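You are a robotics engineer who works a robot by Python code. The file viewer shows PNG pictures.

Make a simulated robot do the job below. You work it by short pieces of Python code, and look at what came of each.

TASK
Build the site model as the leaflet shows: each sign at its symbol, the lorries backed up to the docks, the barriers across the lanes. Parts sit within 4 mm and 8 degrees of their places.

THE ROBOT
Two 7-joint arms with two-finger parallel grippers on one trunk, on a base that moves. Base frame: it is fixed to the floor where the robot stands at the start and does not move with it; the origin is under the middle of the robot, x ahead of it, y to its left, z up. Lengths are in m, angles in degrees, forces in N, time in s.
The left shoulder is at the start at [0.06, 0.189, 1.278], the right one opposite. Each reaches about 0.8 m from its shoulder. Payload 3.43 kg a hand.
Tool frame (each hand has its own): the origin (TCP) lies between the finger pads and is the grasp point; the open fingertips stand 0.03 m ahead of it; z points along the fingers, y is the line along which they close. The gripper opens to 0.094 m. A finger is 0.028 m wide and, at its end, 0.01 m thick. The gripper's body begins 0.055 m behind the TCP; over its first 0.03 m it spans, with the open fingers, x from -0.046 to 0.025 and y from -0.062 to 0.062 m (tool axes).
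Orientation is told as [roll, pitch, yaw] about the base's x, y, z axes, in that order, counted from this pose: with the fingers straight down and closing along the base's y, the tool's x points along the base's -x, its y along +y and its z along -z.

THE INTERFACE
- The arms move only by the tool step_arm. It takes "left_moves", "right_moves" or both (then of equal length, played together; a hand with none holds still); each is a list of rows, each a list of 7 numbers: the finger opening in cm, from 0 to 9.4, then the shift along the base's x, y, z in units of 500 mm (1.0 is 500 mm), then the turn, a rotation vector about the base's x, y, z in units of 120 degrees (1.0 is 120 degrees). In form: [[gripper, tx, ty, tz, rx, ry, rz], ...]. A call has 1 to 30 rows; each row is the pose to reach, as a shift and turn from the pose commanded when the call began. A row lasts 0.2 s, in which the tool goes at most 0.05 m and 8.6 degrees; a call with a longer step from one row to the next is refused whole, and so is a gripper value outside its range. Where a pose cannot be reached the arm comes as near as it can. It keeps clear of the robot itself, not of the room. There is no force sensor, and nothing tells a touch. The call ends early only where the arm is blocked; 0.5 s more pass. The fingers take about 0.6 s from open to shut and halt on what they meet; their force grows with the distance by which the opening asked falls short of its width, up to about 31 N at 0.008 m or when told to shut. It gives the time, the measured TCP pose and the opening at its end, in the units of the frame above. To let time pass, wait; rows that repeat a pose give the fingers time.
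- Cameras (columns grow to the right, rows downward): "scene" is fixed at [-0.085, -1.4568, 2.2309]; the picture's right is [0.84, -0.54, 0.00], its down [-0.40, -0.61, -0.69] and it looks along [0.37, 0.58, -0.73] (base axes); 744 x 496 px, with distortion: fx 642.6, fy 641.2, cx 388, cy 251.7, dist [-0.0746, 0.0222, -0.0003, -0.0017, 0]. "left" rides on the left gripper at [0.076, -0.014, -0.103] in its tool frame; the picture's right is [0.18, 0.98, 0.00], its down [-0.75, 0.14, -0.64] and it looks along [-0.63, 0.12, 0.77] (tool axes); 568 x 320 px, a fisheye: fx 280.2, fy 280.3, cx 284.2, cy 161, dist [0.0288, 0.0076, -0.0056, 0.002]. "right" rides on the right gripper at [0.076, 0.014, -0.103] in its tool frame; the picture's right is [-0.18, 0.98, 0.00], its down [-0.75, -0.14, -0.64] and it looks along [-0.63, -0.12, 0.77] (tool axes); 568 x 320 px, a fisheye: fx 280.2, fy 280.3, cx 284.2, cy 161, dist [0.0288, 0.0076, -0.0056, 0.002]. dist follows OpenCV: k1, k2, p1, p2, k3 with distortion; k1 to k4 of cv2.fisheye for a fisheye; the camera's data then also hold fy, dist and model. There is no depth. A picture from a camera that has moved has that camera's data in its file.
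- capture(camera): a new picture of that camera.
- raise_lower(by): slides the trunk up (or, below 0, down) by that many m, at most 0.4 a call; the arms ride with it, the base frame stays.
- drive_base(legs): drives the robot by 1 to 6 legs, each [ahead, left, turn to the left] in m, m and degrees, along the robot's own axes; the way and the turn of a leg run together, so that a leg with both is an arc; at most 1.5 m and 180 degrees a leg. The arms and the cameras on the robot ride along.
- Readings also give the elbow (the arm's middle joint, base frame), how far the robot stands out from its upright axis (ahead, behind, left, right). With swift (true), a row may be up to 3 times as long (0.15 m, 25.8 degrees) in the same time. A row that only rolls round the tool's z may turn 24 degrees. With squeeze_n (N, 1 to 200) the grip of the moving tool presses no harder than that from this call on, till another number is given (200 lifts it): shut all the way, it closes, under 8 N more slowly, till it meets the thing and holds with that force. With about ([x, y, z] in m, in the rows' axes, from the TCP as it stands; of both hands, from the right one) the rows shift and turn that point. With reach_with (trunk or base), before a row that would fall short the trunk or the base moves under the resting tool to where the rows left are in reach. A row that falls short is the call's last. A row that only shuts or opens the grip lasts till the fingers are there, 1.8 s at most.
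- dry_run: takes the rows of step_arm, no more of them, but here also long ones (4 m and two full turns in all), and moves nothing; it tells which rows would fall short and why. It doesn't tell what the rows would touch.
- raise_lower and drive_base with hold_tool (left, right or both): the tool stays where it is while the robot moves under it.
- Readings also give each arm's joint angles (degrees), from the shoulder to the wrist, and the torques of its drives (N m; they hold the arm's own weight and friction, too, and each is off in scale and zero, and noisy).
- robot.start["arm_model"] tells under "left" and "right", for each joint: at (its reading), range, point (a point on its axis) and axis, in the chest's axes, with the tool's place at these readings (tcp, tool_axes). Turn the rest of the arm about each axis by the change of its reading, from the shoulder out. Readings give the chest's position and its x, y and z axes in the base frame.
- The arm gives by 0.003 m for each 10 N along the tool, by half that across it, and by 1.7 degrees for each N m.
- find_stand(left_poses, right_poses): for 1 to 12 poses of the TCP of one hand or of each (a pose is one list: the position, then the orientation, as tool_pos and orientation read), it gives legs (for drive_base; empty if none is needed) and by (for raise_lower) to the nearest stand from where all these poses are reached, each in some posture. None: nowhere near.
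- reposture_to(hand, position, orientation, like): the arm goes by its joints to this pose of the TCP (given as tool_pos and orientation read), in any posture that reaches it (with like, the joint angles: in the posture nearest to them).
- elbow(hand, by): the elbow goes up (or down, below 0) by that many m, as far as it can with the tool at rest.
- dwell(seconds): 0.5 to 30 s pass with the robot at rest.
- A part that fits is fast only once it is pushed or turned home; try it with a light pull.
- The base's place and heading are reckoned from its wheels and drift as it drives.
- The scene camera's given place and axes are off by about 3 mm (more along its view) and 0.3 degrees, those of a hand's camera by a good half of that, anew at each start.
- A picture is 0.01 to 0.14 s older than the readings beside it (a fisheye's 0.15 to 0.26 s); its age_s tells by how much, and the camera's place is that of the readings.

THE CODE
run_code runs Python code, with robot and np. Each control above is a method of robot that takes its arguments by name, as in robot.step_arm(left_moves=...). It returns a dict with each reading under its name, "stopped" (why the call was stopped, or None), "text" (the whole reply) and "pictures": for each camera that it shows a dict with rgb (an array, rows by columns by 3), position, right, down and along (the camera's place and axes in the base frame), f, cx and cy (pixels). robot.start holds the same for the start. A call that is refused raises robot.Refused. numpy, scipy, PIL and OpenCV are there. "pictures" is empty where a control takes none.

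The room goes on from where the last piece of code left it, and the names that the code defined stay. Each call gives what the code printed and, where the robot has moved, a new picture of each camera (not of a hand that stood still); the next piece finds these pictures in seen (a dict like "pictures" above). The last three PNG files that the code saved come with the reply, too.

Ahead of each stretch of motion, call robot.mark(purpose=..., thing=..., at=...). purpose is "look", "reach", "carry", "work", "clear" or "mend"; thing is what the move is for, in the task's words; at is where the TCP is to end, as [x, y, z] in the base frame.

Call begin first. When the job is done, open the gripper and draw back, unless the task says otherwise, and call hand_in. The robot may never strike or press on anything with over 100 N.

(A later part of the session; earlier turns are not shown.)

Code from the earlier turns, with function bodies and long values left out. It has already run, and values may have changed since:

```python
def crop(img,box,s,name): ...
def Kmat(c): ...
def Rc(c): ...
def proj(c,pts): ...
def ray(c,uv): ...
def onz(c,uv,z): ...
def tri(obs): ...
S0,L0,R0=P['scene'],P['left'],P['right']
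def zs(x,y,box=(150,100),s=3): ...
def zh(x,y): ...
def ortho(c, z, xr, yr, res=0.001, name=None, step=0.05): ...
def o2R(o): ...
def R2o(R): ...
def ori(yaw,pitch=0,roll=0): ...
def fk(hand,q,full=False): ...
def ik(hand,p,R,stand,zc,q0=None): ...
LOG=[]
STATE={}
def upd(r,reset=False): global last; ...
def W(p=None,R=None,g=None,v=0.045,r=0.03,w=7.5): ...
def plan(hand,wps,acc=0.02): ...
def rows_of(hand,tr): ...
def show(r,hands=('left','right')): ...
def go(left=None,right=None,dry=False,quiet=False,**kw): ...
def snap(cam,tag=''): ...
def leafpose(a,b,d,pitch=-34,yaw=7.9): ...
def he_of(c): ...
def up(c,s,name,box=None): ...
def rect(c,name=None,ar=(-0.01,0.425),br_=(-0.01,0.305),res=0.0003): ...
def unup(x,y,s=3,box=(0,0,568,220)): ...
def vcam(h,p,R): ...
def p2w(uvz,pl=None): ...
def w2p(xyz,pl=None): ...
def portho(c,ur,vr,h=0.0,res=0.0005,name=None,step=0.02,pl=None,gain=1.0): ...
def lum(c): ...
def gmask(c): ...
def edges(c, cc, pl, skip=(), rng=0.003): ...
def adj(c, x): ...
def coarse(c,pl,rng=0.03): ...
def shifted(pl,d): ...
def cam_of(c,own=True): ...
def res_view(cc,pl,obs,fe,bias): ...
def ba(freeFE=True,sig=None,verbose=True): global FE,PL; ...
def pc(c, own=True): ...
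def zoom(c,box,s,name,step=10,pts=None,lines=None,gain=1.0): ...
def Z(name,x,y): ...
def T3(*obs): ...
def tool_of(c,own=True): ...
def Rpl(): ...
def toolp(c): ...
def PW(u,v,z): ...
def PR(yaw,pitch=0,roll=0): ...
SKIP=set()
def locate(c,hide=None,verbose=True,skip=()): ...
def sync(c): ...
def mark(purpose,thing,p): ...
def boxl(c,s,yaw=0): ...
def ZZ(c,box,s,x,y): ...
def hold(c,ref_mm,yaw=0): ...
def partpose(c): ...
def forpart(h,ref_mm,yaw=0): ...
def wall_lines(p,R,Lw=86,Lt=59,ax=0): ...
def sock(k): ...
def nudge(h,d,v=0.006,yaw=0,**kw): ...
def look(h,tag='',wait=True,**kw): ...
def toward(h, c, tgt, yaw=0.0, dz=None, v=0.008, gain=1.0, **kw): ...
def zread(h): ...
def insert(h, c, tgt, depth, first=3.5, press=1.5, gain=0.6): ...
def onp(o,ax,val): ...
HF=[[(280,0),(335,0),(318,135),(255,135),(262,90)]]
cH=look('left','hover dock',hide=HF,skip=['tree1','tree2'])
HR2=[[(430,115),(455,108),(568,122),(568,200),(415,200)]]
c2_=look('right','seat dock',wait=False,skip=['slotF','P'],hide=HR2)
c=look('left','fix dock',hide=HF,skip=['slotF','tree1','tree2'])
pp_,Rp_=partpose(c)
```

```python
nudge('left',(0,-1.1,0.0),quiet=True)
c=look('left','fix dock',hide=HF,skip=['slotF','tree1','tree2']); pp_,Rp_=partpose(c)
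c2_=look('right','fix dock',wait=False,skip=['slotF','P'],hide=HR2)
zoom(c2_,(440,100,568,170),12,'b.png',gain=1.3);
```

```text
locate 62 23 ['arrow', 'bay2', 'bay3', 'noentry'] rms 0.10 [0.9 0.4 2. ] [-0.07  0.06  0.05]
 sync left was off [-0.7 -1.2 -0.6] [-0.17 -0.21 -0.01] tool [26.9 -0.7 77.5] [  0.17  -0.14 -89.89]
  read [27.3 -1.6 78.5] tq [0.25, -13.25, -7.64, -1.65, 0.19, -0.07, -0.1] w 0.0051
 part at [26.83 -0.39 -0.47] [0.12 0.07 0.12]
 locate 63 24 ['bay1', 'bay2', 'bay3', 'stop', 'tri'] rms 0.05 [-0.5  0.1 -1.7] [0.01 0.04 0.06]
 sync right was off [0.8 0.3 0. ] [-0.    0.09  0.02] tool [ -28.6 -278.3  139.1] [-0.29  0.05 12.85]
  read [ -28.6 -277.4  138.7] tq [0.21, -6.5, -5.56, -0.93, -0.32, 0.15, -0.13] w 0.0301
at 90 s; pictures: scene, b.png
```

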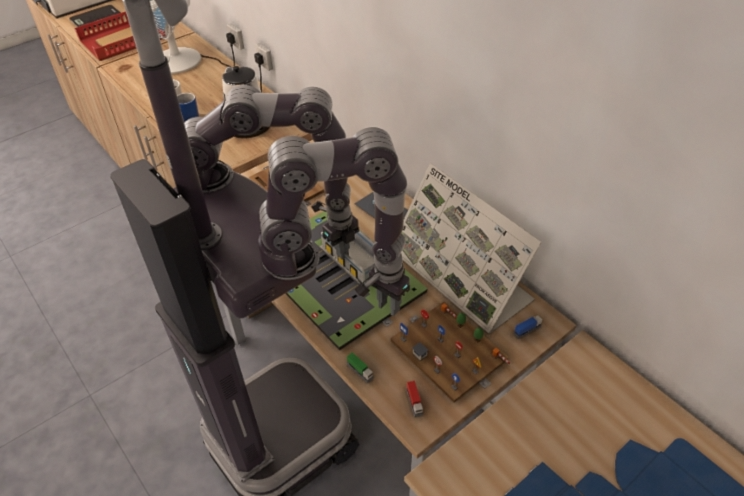

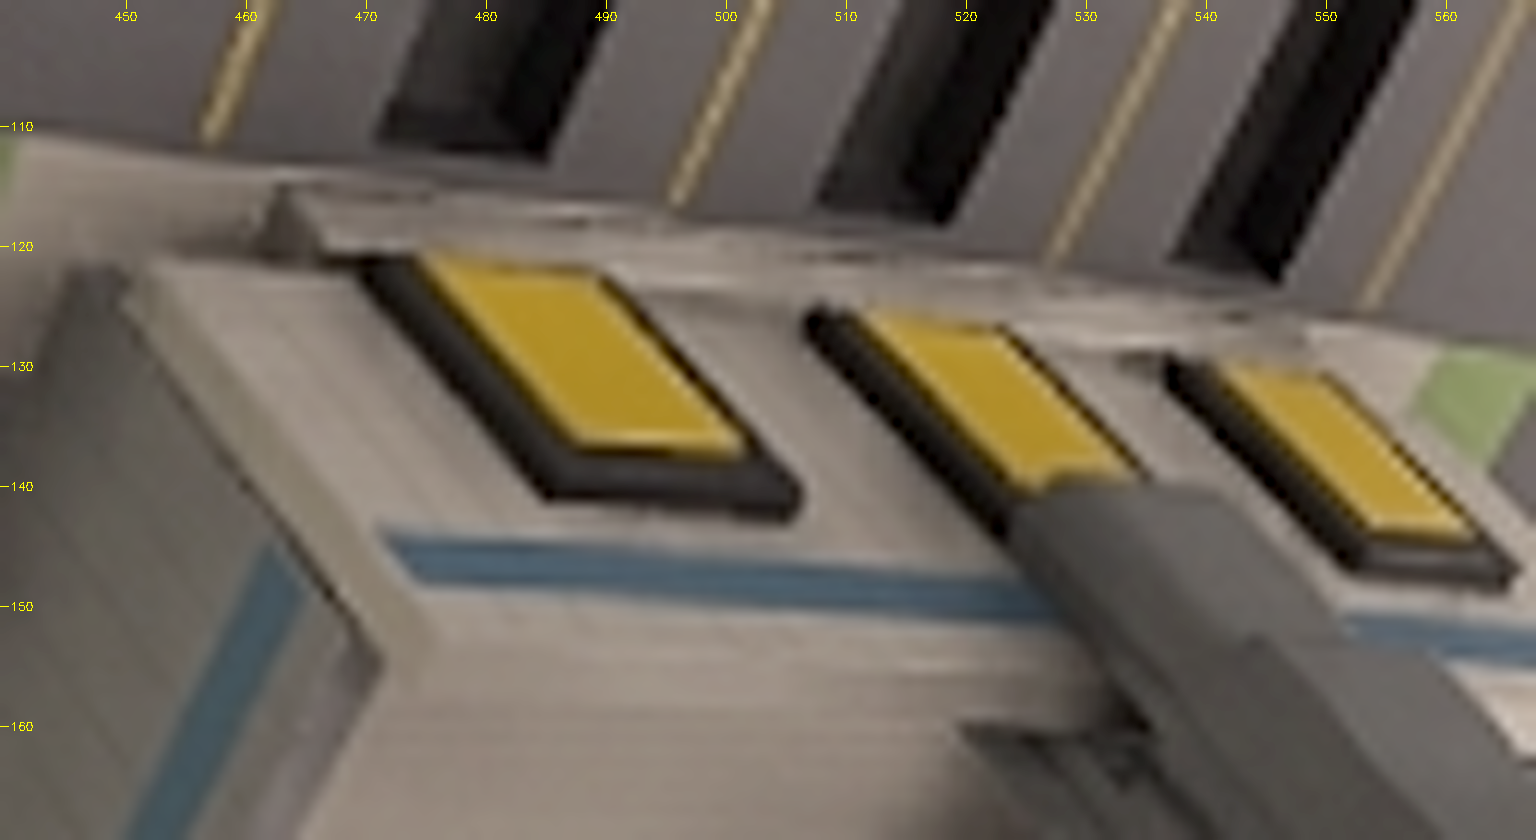

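```python
mark('carry','dock wall',PW(27.2,1,68))
ok=insert('left',c,(27.3,0.4),10,gain=1.0)
c=look('left','seat dock',hide=HF,skip=['slotF','tree1','tree2']); pp_,Rp_=partpose(c)
c2_=look('right','seat dock',wait=False,skip=['slotF','P'],hide=HR2)
zoom(c2_,(440,100,568,170),12,'b.png',gain=1.3,lines=boxl((27.2,1,27.5),(6,200,55)));
```

```text
went -3.6 of -3.0 [0.72, -14.12, -8.18, -2.35, 0.14, -0.52, -0.05]
 total -9.5 of -9.5 [1.3, -11.57, -5.88, -1.92, 0.26, -0.46, -0.14]
 locate 64 23 ['arrow', 'bay2', 'bay3', 'noentry'] rms 0.11 [0.2 1.  0.5] [-0.1  -0.02 -0.01]
 sync left was off [-0.2 -0.4  2.1] [0.09 0.11 0.04] tool [27.2 -0.3 68.6] [  0.06  -0.05 -89.85]
  read [26.7 -0.4 69. ] tq [0.94, -11.18, -5.69, -1.71, 0.14, -0.49, -0.03] w 0.0051
 part at [26.96  0.07 -9.44] [0.21 0.18 0.15]
 locate 65 24 ['bay1', 'bay2', 'bay3', 'stop', 'tri'] rms 0.06 [-1.4  0.  -0.7] [ 0.   -0.04 -0.04]
 sync right was off [-0.7 -0.1 -0.1] [ 0.02 -0.1  -0.02] tool [ -29.3 -278.4  139. ] [-0.3  -0.04 12.83]
  read [ -29.6 -278.2  139.1] tq [0.09, -6.85, -5.11, -0.26, -0.25, 0.16, -0.16] w 0.0301
at 92 s; pictures: scene, left, b.png
```

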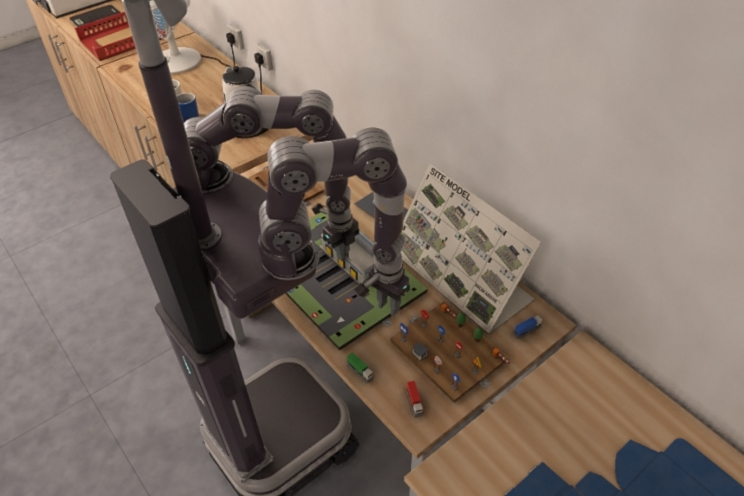

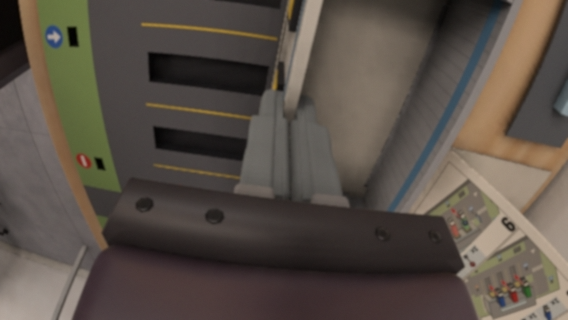

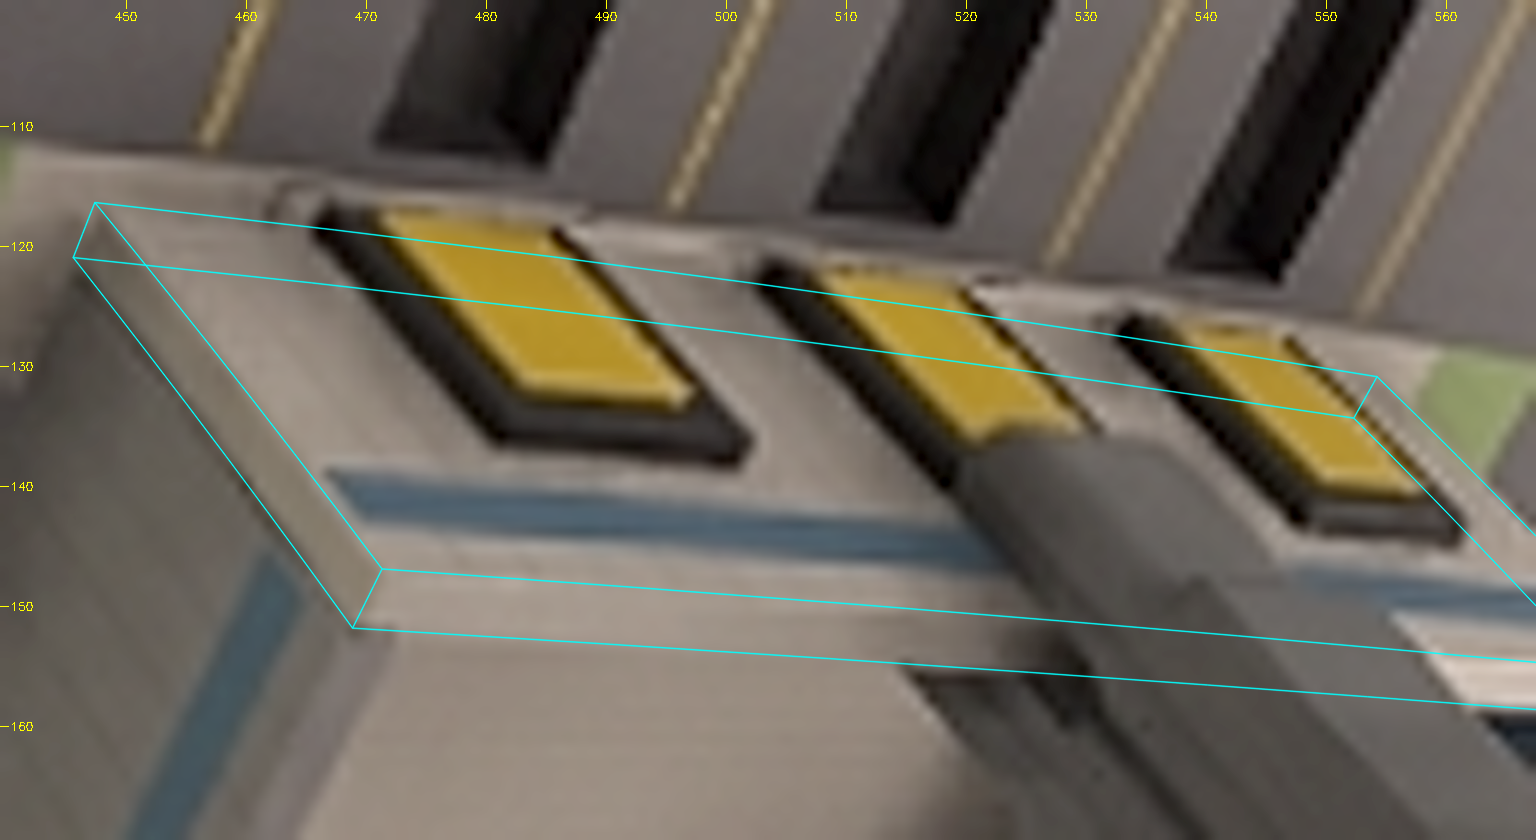

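```python
SKIP.add('slotF')
zoom(LOG[3],(235,120,370,195),10,'a.png',gain=1.3); zoom(LOG[49],(425,0,568,150),8,'b.png',gain=1.3); zoom(S0,(345,180,420,240),14,'c.png',gain=1.3);
```

```text
at 92 s; pictures: a.png, b.png, c.png
```

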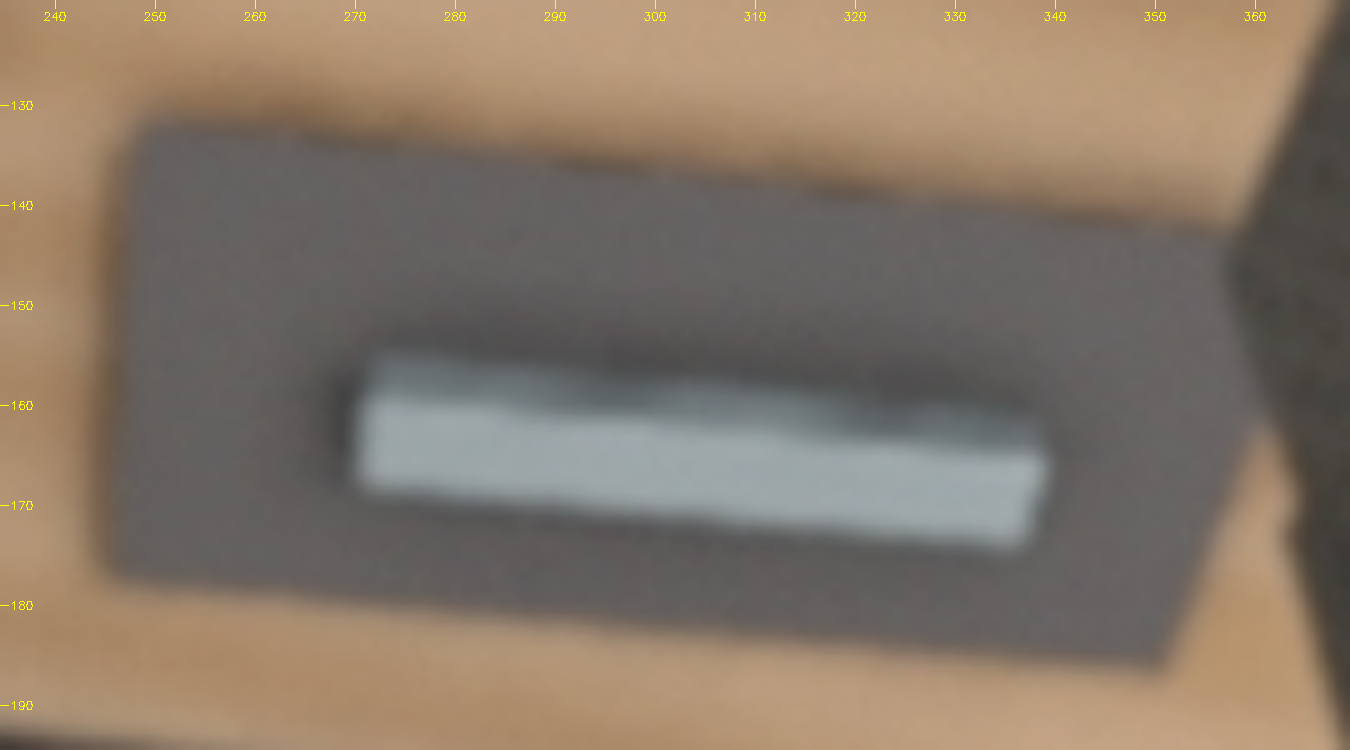

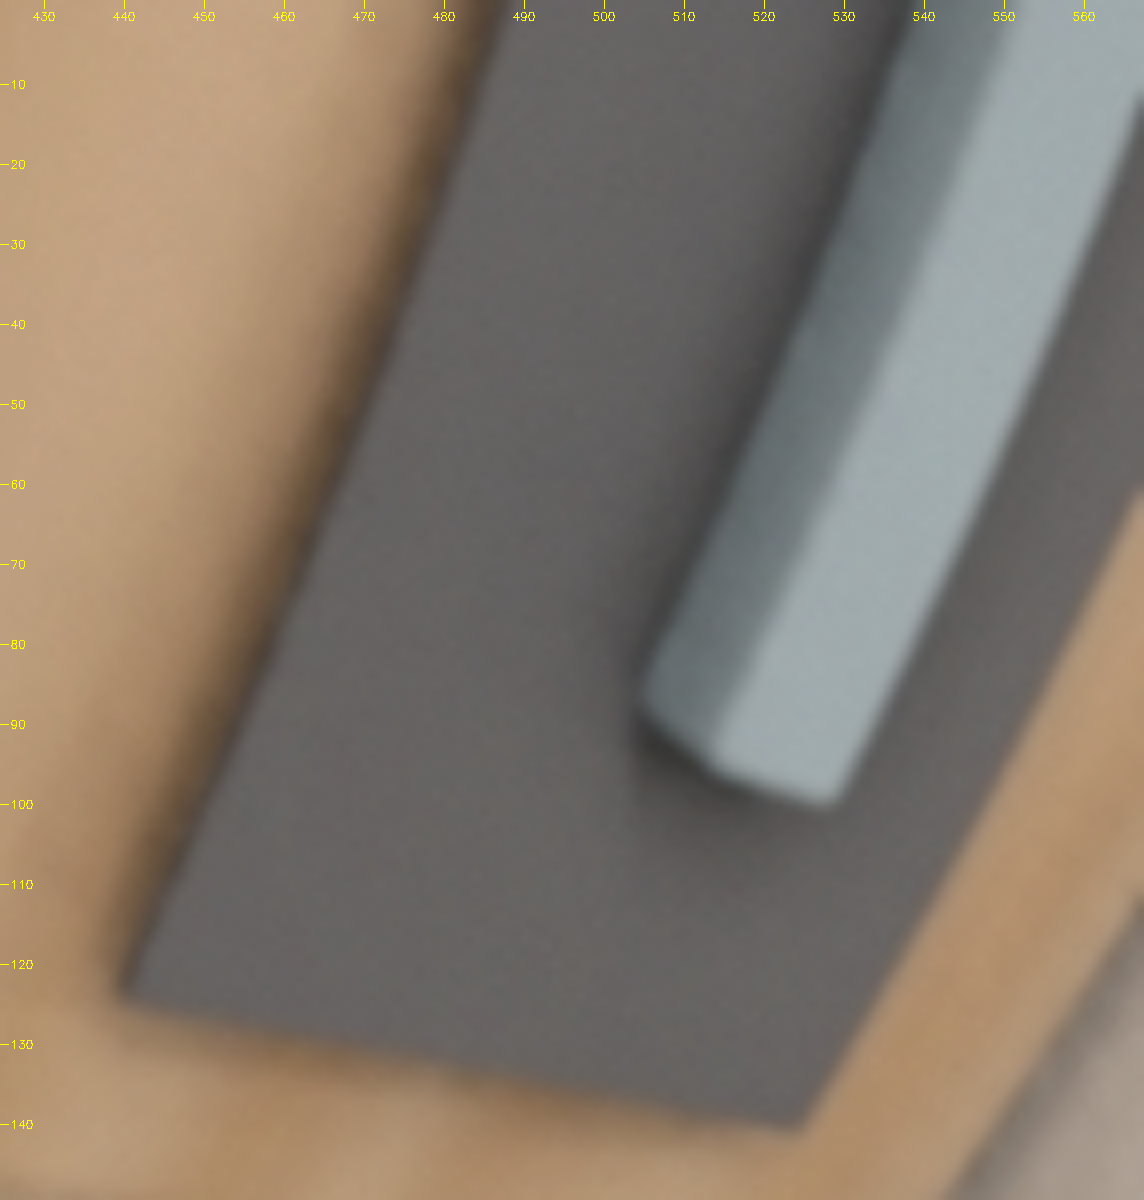

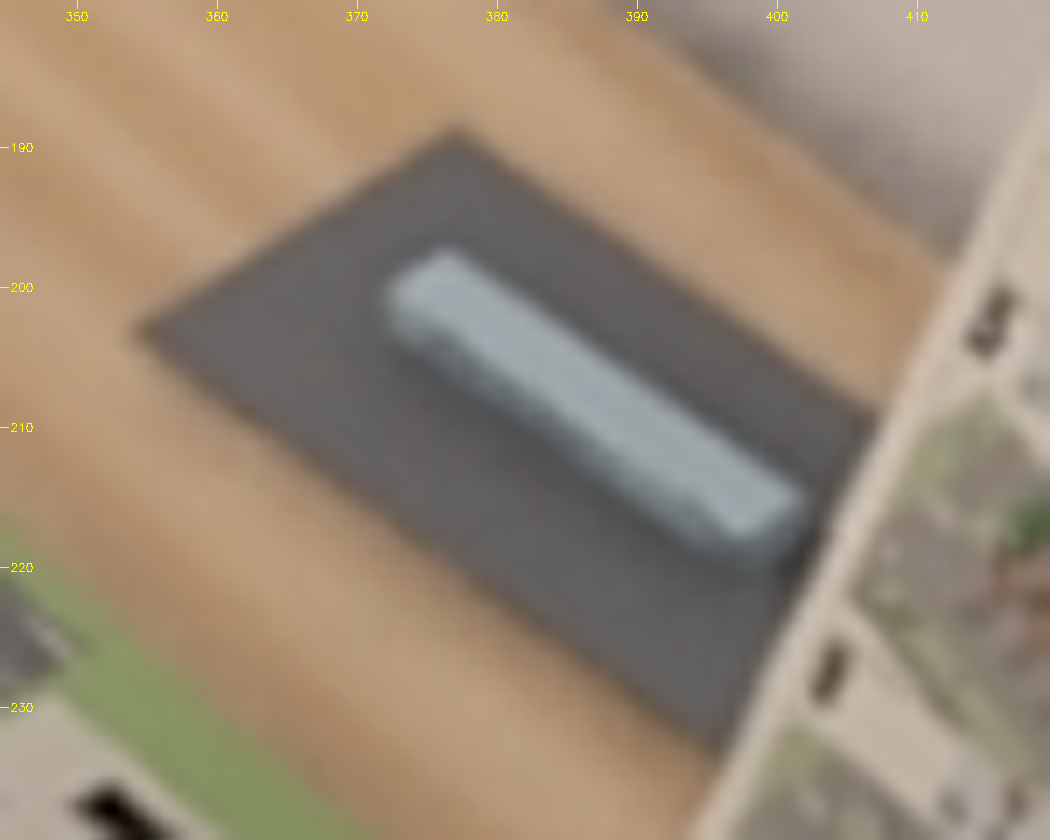

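```python
print('roof far right'); r1=T3(Z('a.png',108,581),Z('b.png',803,1134))
print('roof near right (edge)'); r2=T3(Z('a.png',135,122),Z('b.png',120,1000))
print('roof far left'); r3=T3(Z('a.png',1168,672),Z('c.png',456,125))
print('sky top near right'); s1=T3(Z('a.png',362,396),Z('b.png',709,766),Z('c.png',740,538))
print('sky top far right'); s2=T3(Z('a.png',357,488),Z('b.png',835,809),Z('c.png',808,497))
print('sky top near left'); s3=T3(Z('a.png',1048,457),Z('c.png',385,292))
print('sky top far left'); s4=T3(Z('a.png',1022,551),Z('c.png',449,247))
print('sky bottom near right'); T3(Z('a.png',372,349),Z('b.png',636,711))
print((s1+s2+s3+s4)/4*1000, np.degrees(np.arctan2(*((s3+s4-s1-s2)[:2]*[-1,1]))), np.linalg.norm(r3-r1), np.linalg.norm(r2-r1),(r2+r3)/2*1000)
```

```text
roof far right
[347.5   6.8  -7.8] [(0.5, 0.7), (-1.6, 0.2)]
roof near right (edge)
[243.6  -0.9  -9.4] [(0.0, 0.3), (-0.5, -0.1)]
roof far left
[335.1 213.8 -10.9] [(0.0, 0.2), (-0.0, 0.1)]
sky top near right
[281.1  45.1   7. ] [(0.6, 0.4), (-1.6, 0.6), (0.1, -0.0)]
sky top far right
[302.9  46.8   5.7] [(0.1, 0.3), (-1.1, -0.1), (0.0, -0.1)]
sky top near left
[273.7 165.    4. ] [(0.0, 0.0), (-0.0, 0.0)]
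sky top far left
[294.8 166.9   5.1] [(-0.0, -0.1), (0.0, -0.0)]
sky bottom near right
[278.7  45.5  -2.5] [(0.3, 0.6), (-1.4, 0.1)]
[288.1445 105.941    5.4441] 3.6902646107107127 0.20746987179769563 0.1041805172468885 [289.3497 106.4823 -10.1469]
at 92 s; pictures: none, as the robot has not moved
```

```python
print('table back edge',onz(pc(S0),[zs(532,100),zs(1278,677),zs(700,238)],-0.013)*1000)
print(onz(*Z('b.png',945,1195),-0.013)*1000)
wp=[W(PW(27,0,125),PR(-90),g=3.0,v=0.03,r=0.02),W(PW(288.5,106,120),PR(-86.4),g=4.5,r=0.03),W(PW(288.5,106,55),v=0.025),W(PW(288.5,106,23),v=0.025)]
go(left=wp,dry=True);
```

```text
table back edge [[ 395.187   582.8302  -13.    ]
 [ 392.7677 -590.7421  -13.    ]
 [ 384.3859  241.7271  -13.    ]]
[[394.2297   3.7548 -13.    ]]
13 rows: every row is in reach
at 92 s; pictures: scene
```

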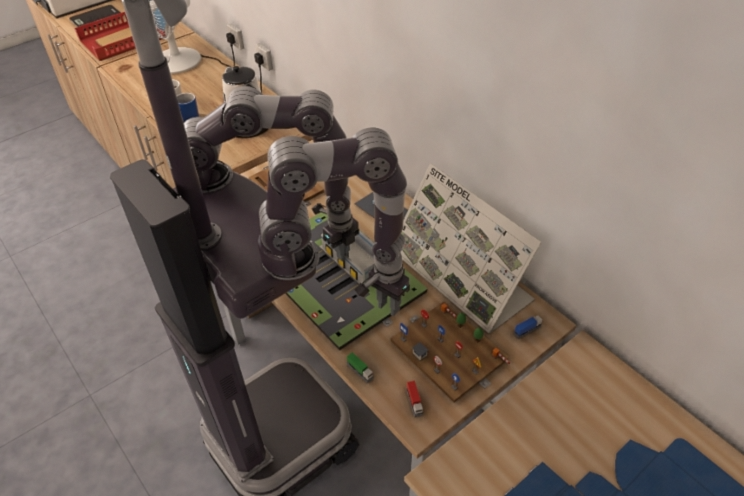

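```python
mark('clear','dock wall',PW(27,0,125))
s=STATE['left']; go(left=[W(s['p']+[0,0,0.0015],g=2.4)],quiet=True)
mark('reach','roof',PW(288.5,106,24))
go(left=[W(PW(27,0,122),PR(-90),g=3.0,v=0.03,r=0.025),W(PW(288.5,106,115),PR(-86.4),g=4.2,r=0.04),W(PW(288.5,106,58),v=0.02)])
cA=look('left','pre roof')
def roof_lines(c,yaw): 
    c=np.array(c,float); return boxl(c+[0,0,2],(104,207,4),yaw)+boxl(c+[0,0,11],(21,120,14),yaw)
zoom(cA,(100,0,480,220),4,'a.png',lines=roof_lines((288.5,106,-12.5),3.6),step=20);
```

```text
left pos [0.7678, -0.1633, 0.8678] ori [0.0, -0.2, -79.6] w 0.0422 err mm [ 1.6  0.4 -3.2] deg [-0.2 -0.  -0.3] q [-11.8, 87.9, 2.1, 45.4, 0.3, 44.5, -75.6] tq [0.14, -19.09, -9.82, -3.73, 0.09, -0.15, -0.08]
t 95.7 stopped None chest [0.2019, -0.3198, 1.2711]
 sync left was off [ 1.5  1.3 -4.5] [-0.16 -0.02 -0.2 ] tool [290.  107.3  53.5] [  0.01  -0.16 -86.6 ]
  read [290.1 106.1  54.7] tq [-0.04, -18.44, -10.26, -4.08, 0.11, -0.01, -0.06] w 0.0422
at 96 s; pictures: scene, left, a.png
```

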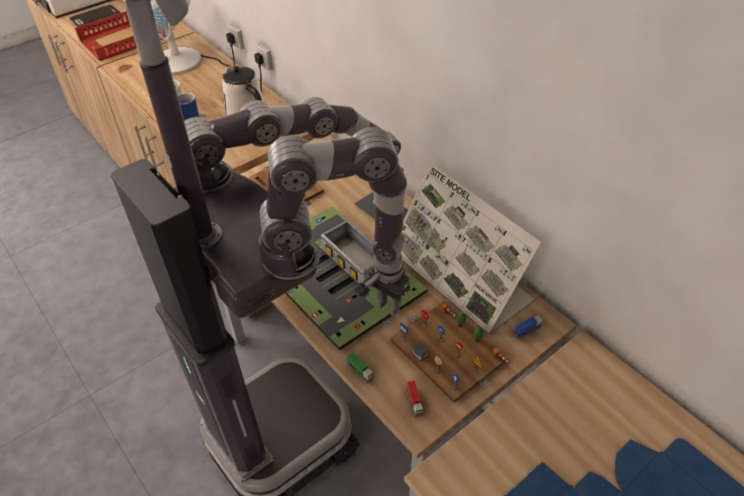

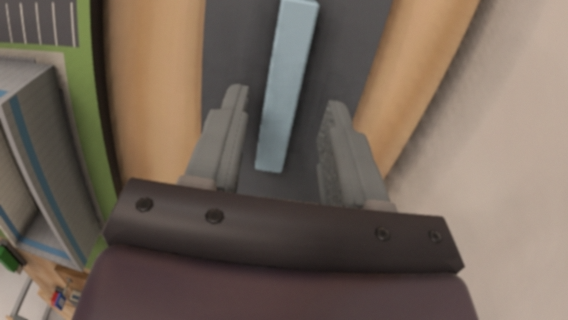

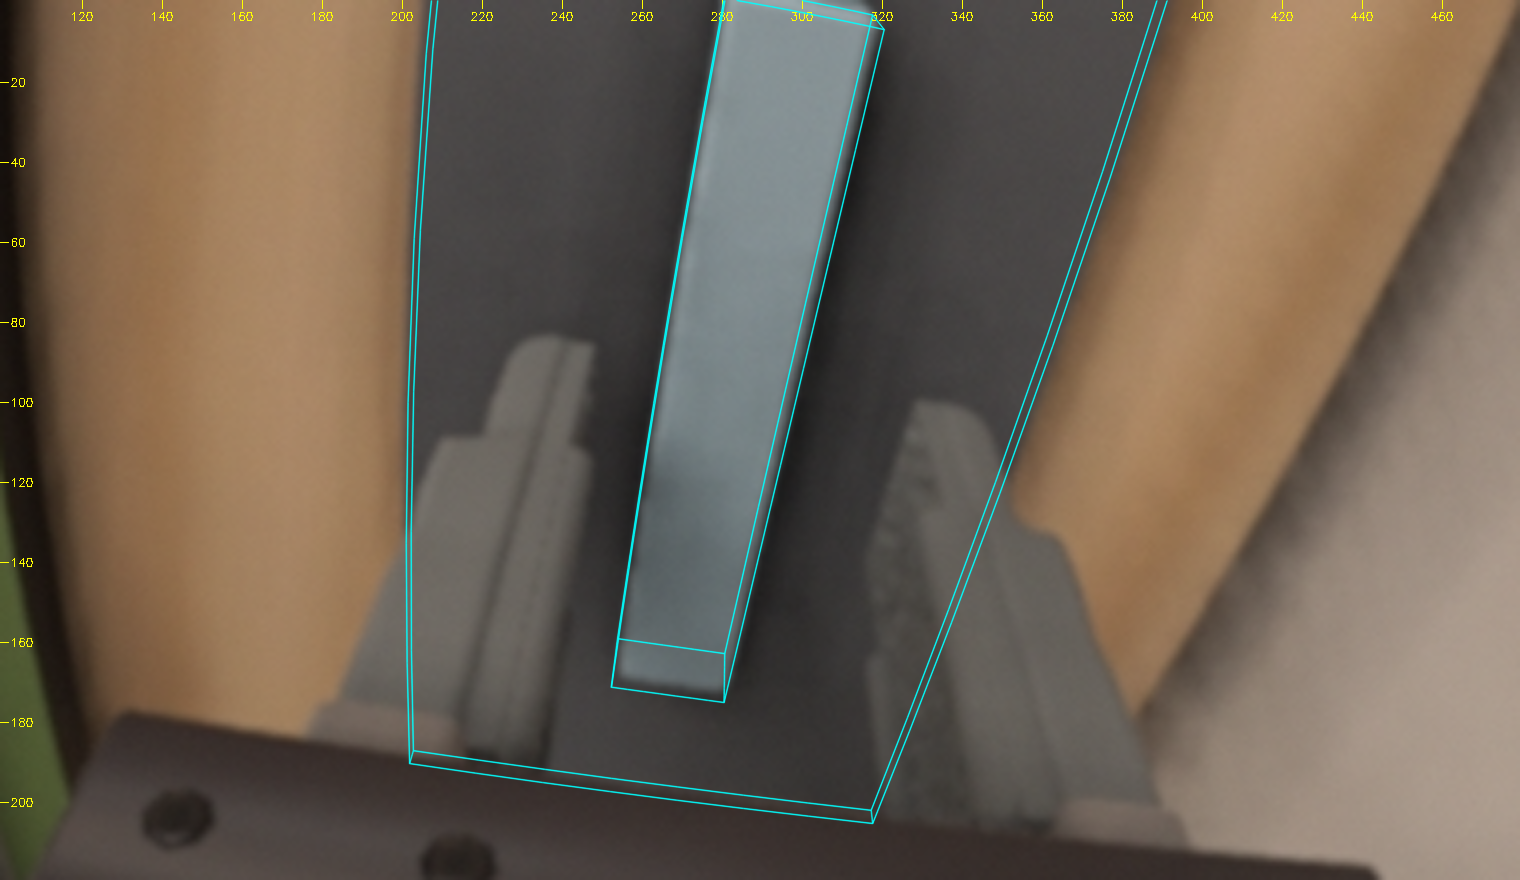

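```python
go(left=[W(PW(288.4,107.3,22.5),PR(-86.4),g=3.4,v=0.015)])
go(left=[W(g=0.0)],quiet=True)
cG=look('left','grip roof',wait=False)
zoom(cG,(100,0,480,220),4,'a.png',lines=roof_lines((288.4,107.3,-13.5),3.6),step=20);
```

```text
left pos [0.7662, -0.1645, 0.8382] ori [0.0, 0.1, -79.0] w 0.0341 err mm [ 0.2 -2.1  2.7] deg [0.1 0.  0.3] q [-11.8, 95.3, 0.2, 38.7, 0.0, 45.8, -74.7] tq [0.75, -15.12, -8.19, -3.23, -0.09, -0.04, -0.1]
t 97.5 stopped None chest [0.2014, -0.32, 1.2711]
 sync left was off [ 0.1 -0.2  1.8] [-0.13 -0.11  0.38] tool [288.5 107.1  24.3] [  0.11  -0.14 -86.02]
  read [288.3 105.4  25.2] tq [0.77, -15.82, -7.98, -3.03, -0.13, -0.09, -0.07] w 0.0192
at 98 s; pictures: scene, left, a.png
```

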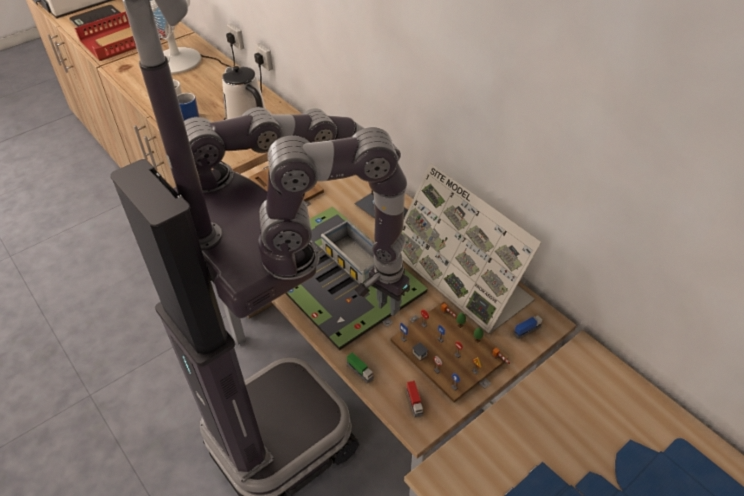

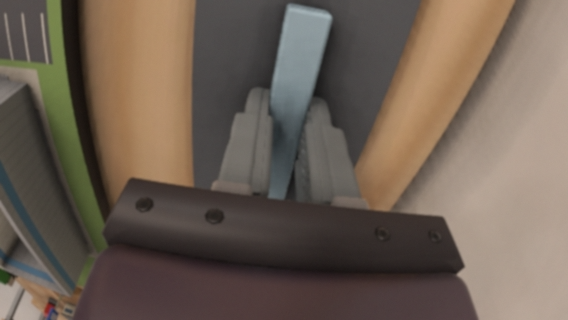

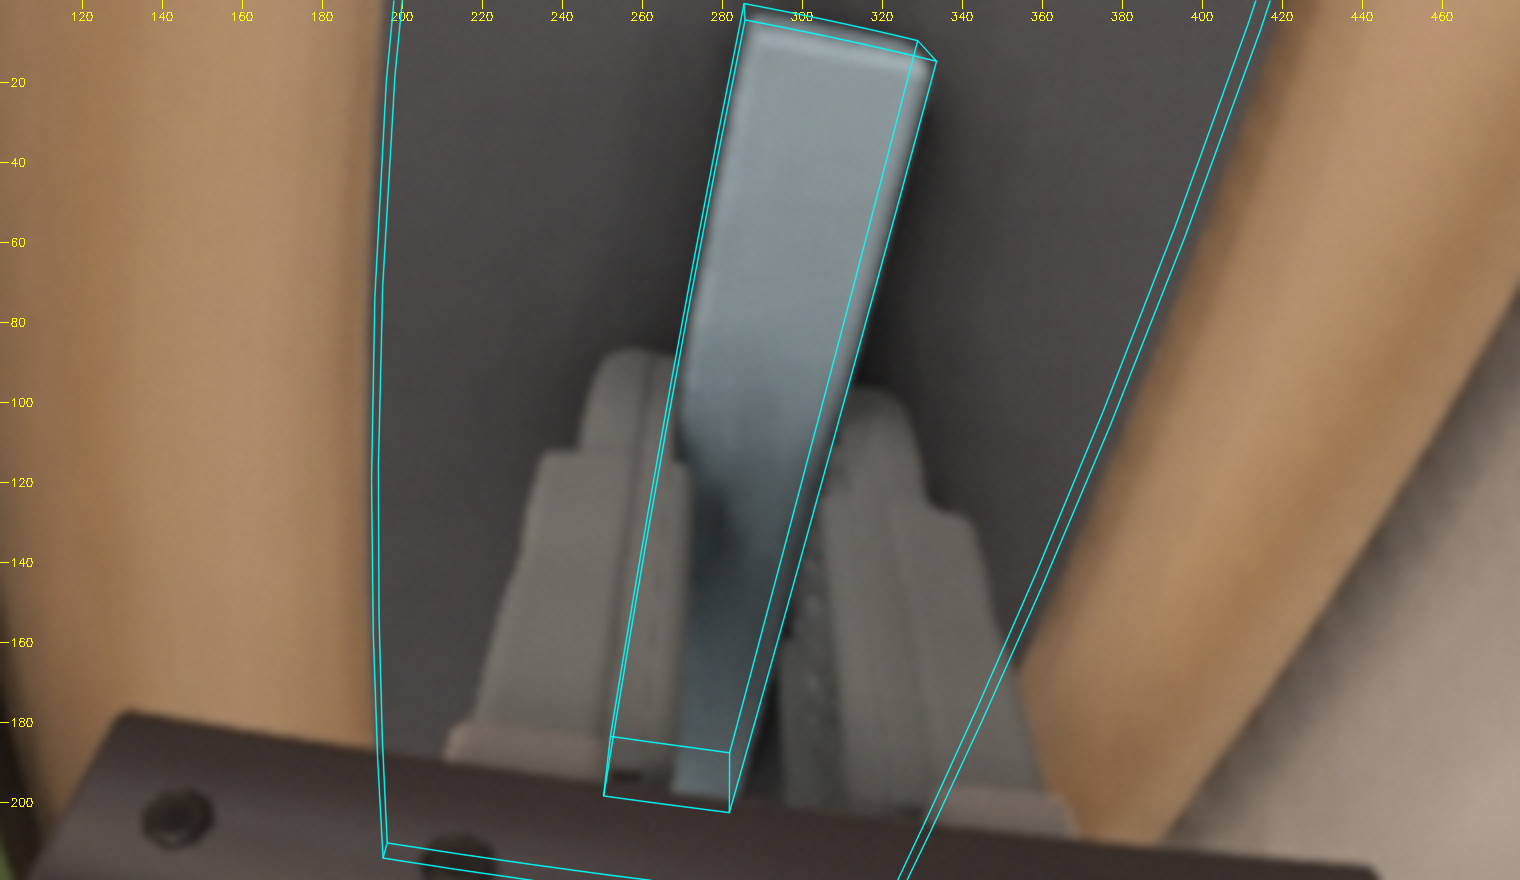

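```python
mark('carry','roof',PW(74,1,92))
go(left=[W(PW(288.4,107.3,50),PR(-86.4),v=0.015,r=0.02),W(PW(270,107,120),r=0.04),W(PW(115,100,120),PR(-89),r=0.05),W(PW(74,3,118),PR(-90),r=0.01),W(PW(74,3,106),v=0.012)])
HRoof=[[(185,0),(425,0),(360,200),(185,200)]]
cH=look('left','hover roof',hide=HRoof,skip=['tree1','tree2']); 
HR3=[[(425,112),(455,108),(568,122),(568,230),(415,230)]]
cH2=look('right','hover roof',wait=False,skip=['P'],hide=HR3)
q,Rq=toolp(cH); q=q*1000
zoom(cH,(100,0,480,220),4,'a.png',lines=roof_lines((q[0],q[1],q[2]-37),R2o(Rq)[2]+90),step=20); zoom(cH2,(420,100,568,240),9,'b.png',gain=1.3);
```

```text
left pos [0.5641, -0.2926, 0.9171] ori [-0.3, 0.4, -83.1] w 0.0192 err mm [-2.  -0.2 -1.9] deg [ 0.4  0.3 -0.2] q [-34.8, 49.1, 26.5, 93.1, -0.9, 11.7, -55.0] tq [0.38, -14.92, -7.89, -1.85, 0.19, -0.03, -0.13]
t 101.0 stopped None chest [0.2025, -0.3203, 1.2709]
 locate 68 25 ['arrow', 'bay2', 'bay3', 'noentry', 'tri'] rms 0.11 [0.5 0.6 0.2] [-0.07  0.02  0.01]
 sync left was off [-2.2 -0.2 -2.2] [ 0.31  0.24 -0.13] tool [ 71.8   2.8 103.8] [ -0.24   0.31 -90.14]
  read [ 72.    3.1 104.3] tq [0.05, -13.68, -8.39, -2.06, 0.11, 0.04, -0.07] w 0.0192
 locate 69 24 ['bay1', 'bay2', 'bay3', 'stop', 'tri'] rms 0.04 [-0.3 -0.4 -0.3] [ 0.02 -0.05  0.05]
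 sync right was off [ 0.6 -0.   0.3] [-0.05  0.05  0.02] tool [ -28.7 -278.4  139.4] [-0.33  0.01 12.85]
  read [ -29.  -277.9  139.4] tq [-0.18, -6.34, -5.42, -0.36, -0.21, 0.2, -0.19] w 0.0301
at 102 s; pictures: scene, left, a.png, b.png
```

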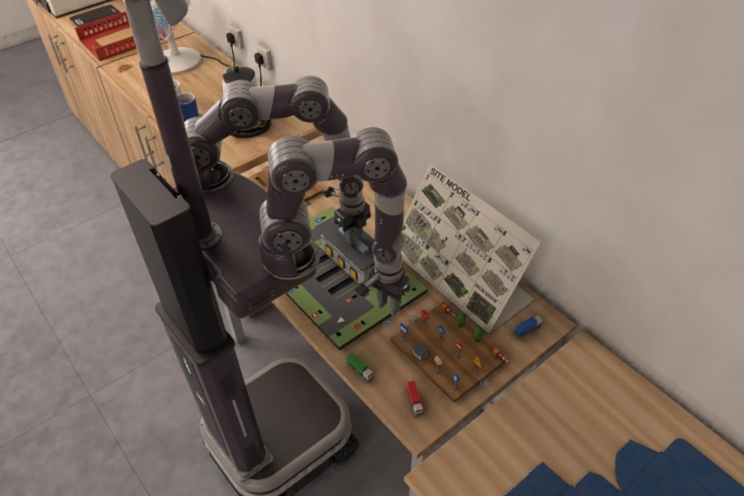

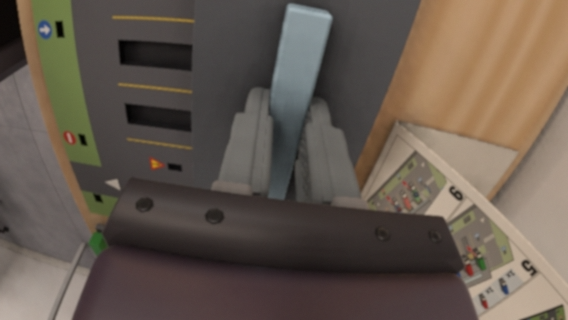

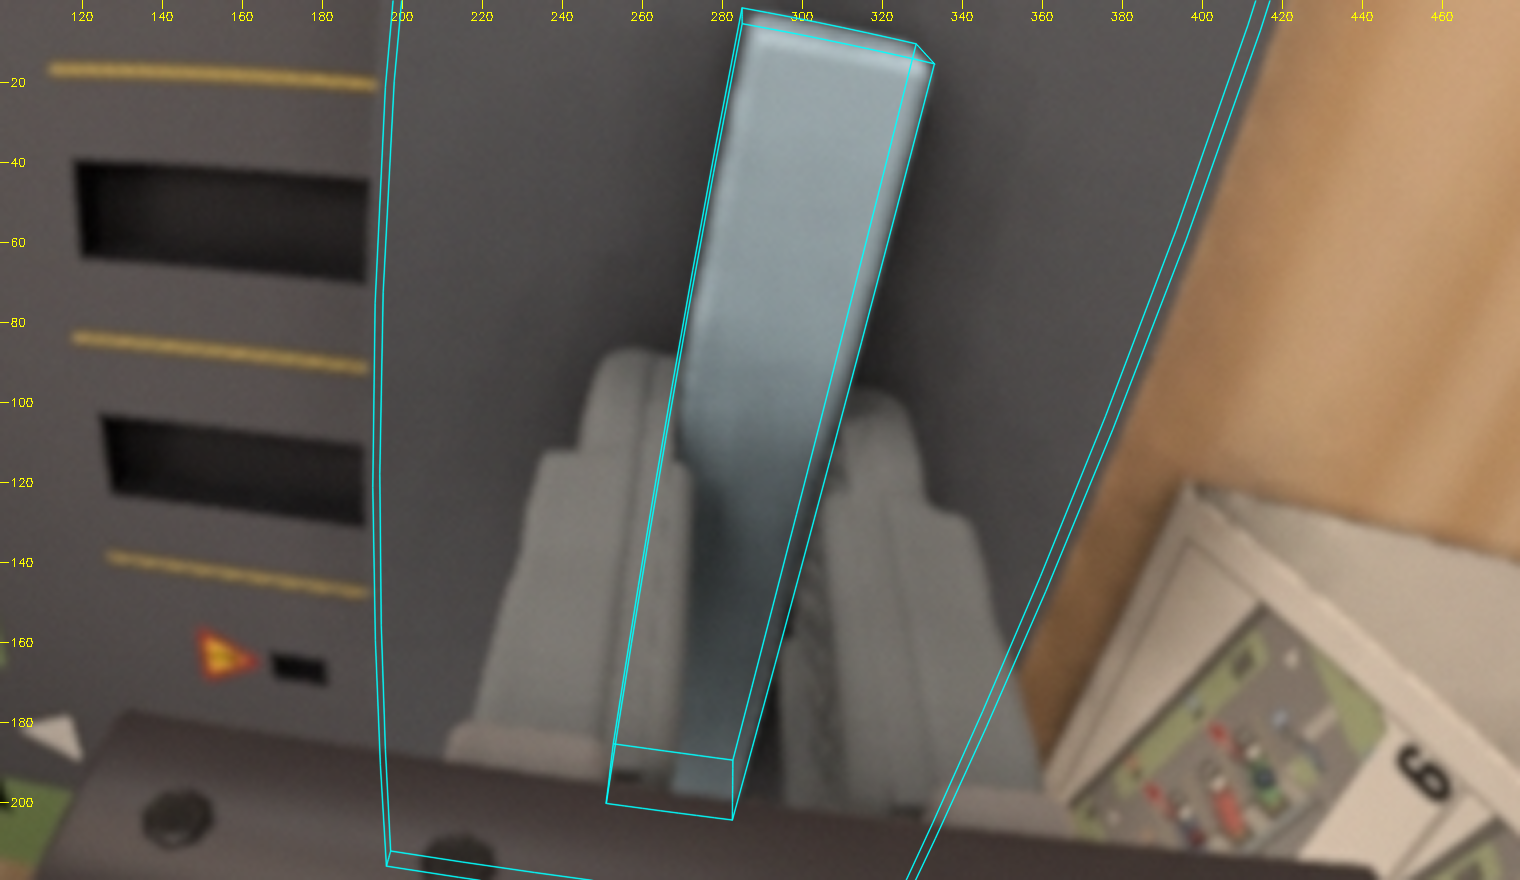

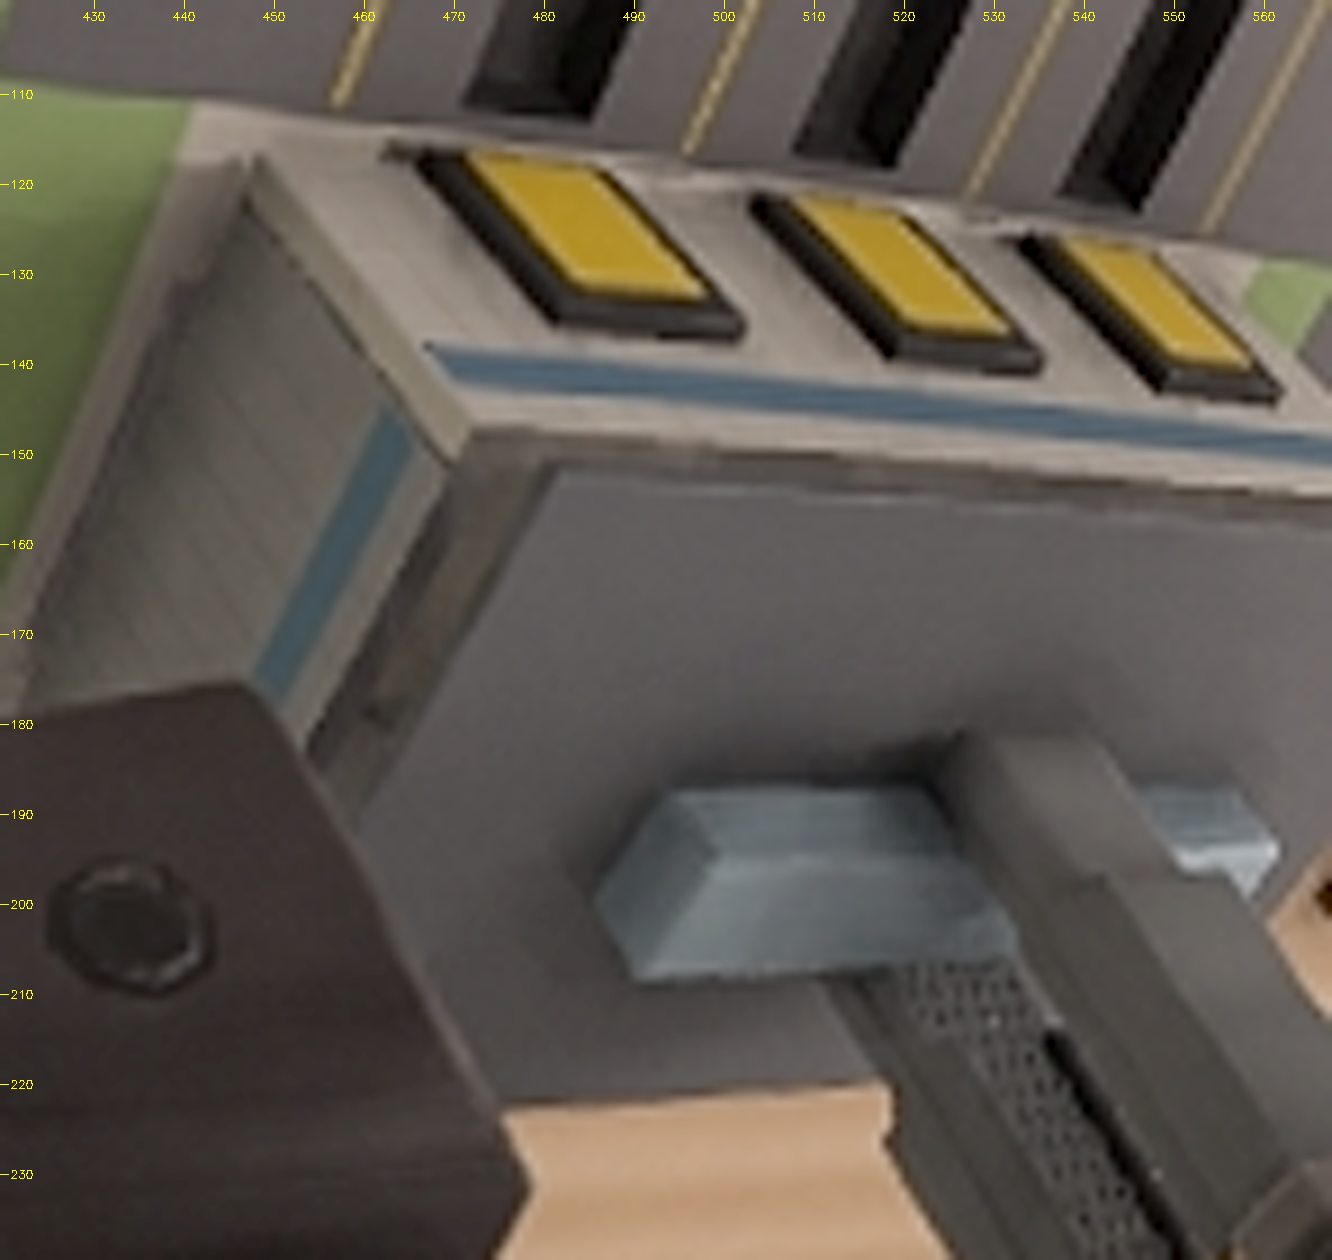

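```python
print('sky top front left'); T3(Z('a.png',747,24),Z('b.png',1281,850))
for z in (70,72,74):
    print(z,'roof corner',onp(Z('b.png',560,482),2,z),'front edge',onp(Z('b.png',1300,524),2,z),'right edge',onp(Z('b.png',370,815),2,z),'back edge',onp(Z('b.png',510,1110),2,z),onp(Z('b.png',880,1084),2,z))
    print('   left cam front',onp(Z('a.png',378,40),2,z),onp(Z('a.png',367,510),2,z),'back',onp(Z('a.png',1268,10),2,z),onp(Z('a.png',1025,655),2,z))
for z in (83,85,87):
    print(z,'sky top right',onp(Z('b.png',718,858),2,z),onp(Z('b.png',638,982),2,z),'left',onp(Z('b.png',1281,850),2,z),' lcam',onp(Z('a.png',747,24),2,z),onp(Z('a.png',930,62),2,z))
```

```text
sky top front left
[62.1 62.9 85.4] [(0.1, 0.0), (0.0, -0.0)]
70 roof corner [ 20.24 -97.57  70.  ] front edge [18.77 39.81 70.  ] right edge [ 67.87 -98.07  70.  ] back edge [124.73 -41.29  70.  ] [126.    36.53  70.  ]
   left cam front [18.43 53.   70.  ] [ 18.69 -16.65  70.  ] back [124.6   79.36  70.  ] [125.42 -25.75  70.  ]
72 roof corner [ 18.77 -99.73  72.  ] front edge [17.31 36.05 72.  ] right edge [  65.84 -100.22   72.  ] back edge [122.04 -44.1   72.  ] [123.29  32.8   72.  ]
   left cam front [19.   53.38 72.  ] [ 19.26 -15.27  72.  ] back [123.65  79.36  72.  ] [124.46 -24.24  72.  ]
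74 roof corner [  17.3  -101.88   74.  ] front edge [15.85 32.29 74.  ] right edge [  63.81 -102.37   74.  ] back edge [119.34 -46.92  74.  ] [120.58  29.08  74.  ]
   left cam front [19.57 53.76 74.  ] [ 19.83 -13.88  74.  ] back [122.69  79.36  74.  ] [123.49 -22.72  74.  ]
83 sky top right [ 62.25 -54.77  83.  ] [ 83.54 -53.51  83.  ] left [64.7  68.28 83.  ]  lcam [62.1  62.61 83.  ] [82.38 62.59 83.  ]
85 sky top right [ 60.12 -57.65  85.  ] [ 81.14 -56.41  85.  ] left [62.55 63.84 85.  ]  lcam [62.04 62.88 85.  ] [82.   62.86 85.  ]
87 sky top right [ 57.99 -60.52  87.  ] [ 78.75 -59.3   87.  ] left [60.39 59.41 87.  ]  lcam [61.98 63.15 87.  ] [81.61 63.13 87.  ]
at 102 s; pictures: none, as the robot has not moved
```

```python
hold(cH,(71.9,2.8,66.7),-0.14)
s=STATE['left']; z0=zread('left')
go(left=[W(s['p']+Rpl()@[0.0021,-0.0018,-0.006],v=0.006,r=0.002),W(s['p']+Rpl()@[0.0021,-0.0018,-0.0130],v=0.004)])
c=look('left','seat roof',hide=HRoof,skip=['tree1','tree2']); pp_,Rp_=partpose(c)
c2_=look('right','seat roof',wait=False,skip=['P'],hide=HR3)
zoom(c2_,(420,100,568,240),9,'b.png',gain=1.3,lines=boxl((74,1,57),(106,206,4)));
```

```text
held at [-0.2  0.2 37.1] [-0.24 -0.31 -0.13]
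left pos [0.5674, -0.2944, 0.9068] ori [-0.2, 0.4, -83.1] w 0.0192 err mm [ 1.1 -0.   2.9] deg [ 0.1 -0.  -0.1] q [-34.7, 51.5, 26.3, 90.9, -0.9, 11.6, -55.0] tq [-0.01, -14.87, -7.76, -1.64, -0.02, -0.07, -0.02]
t 102.4 stopped None chest [0.2023, -0.3203, 1.2709]
 locate 70 26 ['arrow', 'barR', 'bay2', 'bay3', 'noentry', 'tri'] rms 0.12 [0.1 0.6 0.7] [-0.04  0.04  0.01]
 sync left was off [1.7 0.1 1.2] [-0.07  0.04 -0.02] tool [75.6  1.1 92. ] [ -0.28   0.24 -90.15]
  read [74.7  0.9 93.9] tq [0.25, -14.45, -8.21, -1.94, 0.07, 0.04, -0.1] w 0.0192
 part at [75.67  1.   54.86] [-0.07  0.04 -0.16]
 locate 71 24 ['bay1', 'bay2', 'bay3', 'stop', 'tri'] rms 0.04 [-0.2 -0.4 -0.2] [ 0.02 -0.05  0.05]
 sync right was off [ 0.   0.  -0.1] [0. 0. 0.] tool [ -28.7 -278.3  139.3] [-0.33  0.01 12.85]
  read [ -29.1 -277.9  139.4] tq [0.01, -6.73, -5.6, -0.35, -0.24, 0.11, -0.15] w 0.0301
at 103 s; pictures: scene, left, b.png
```

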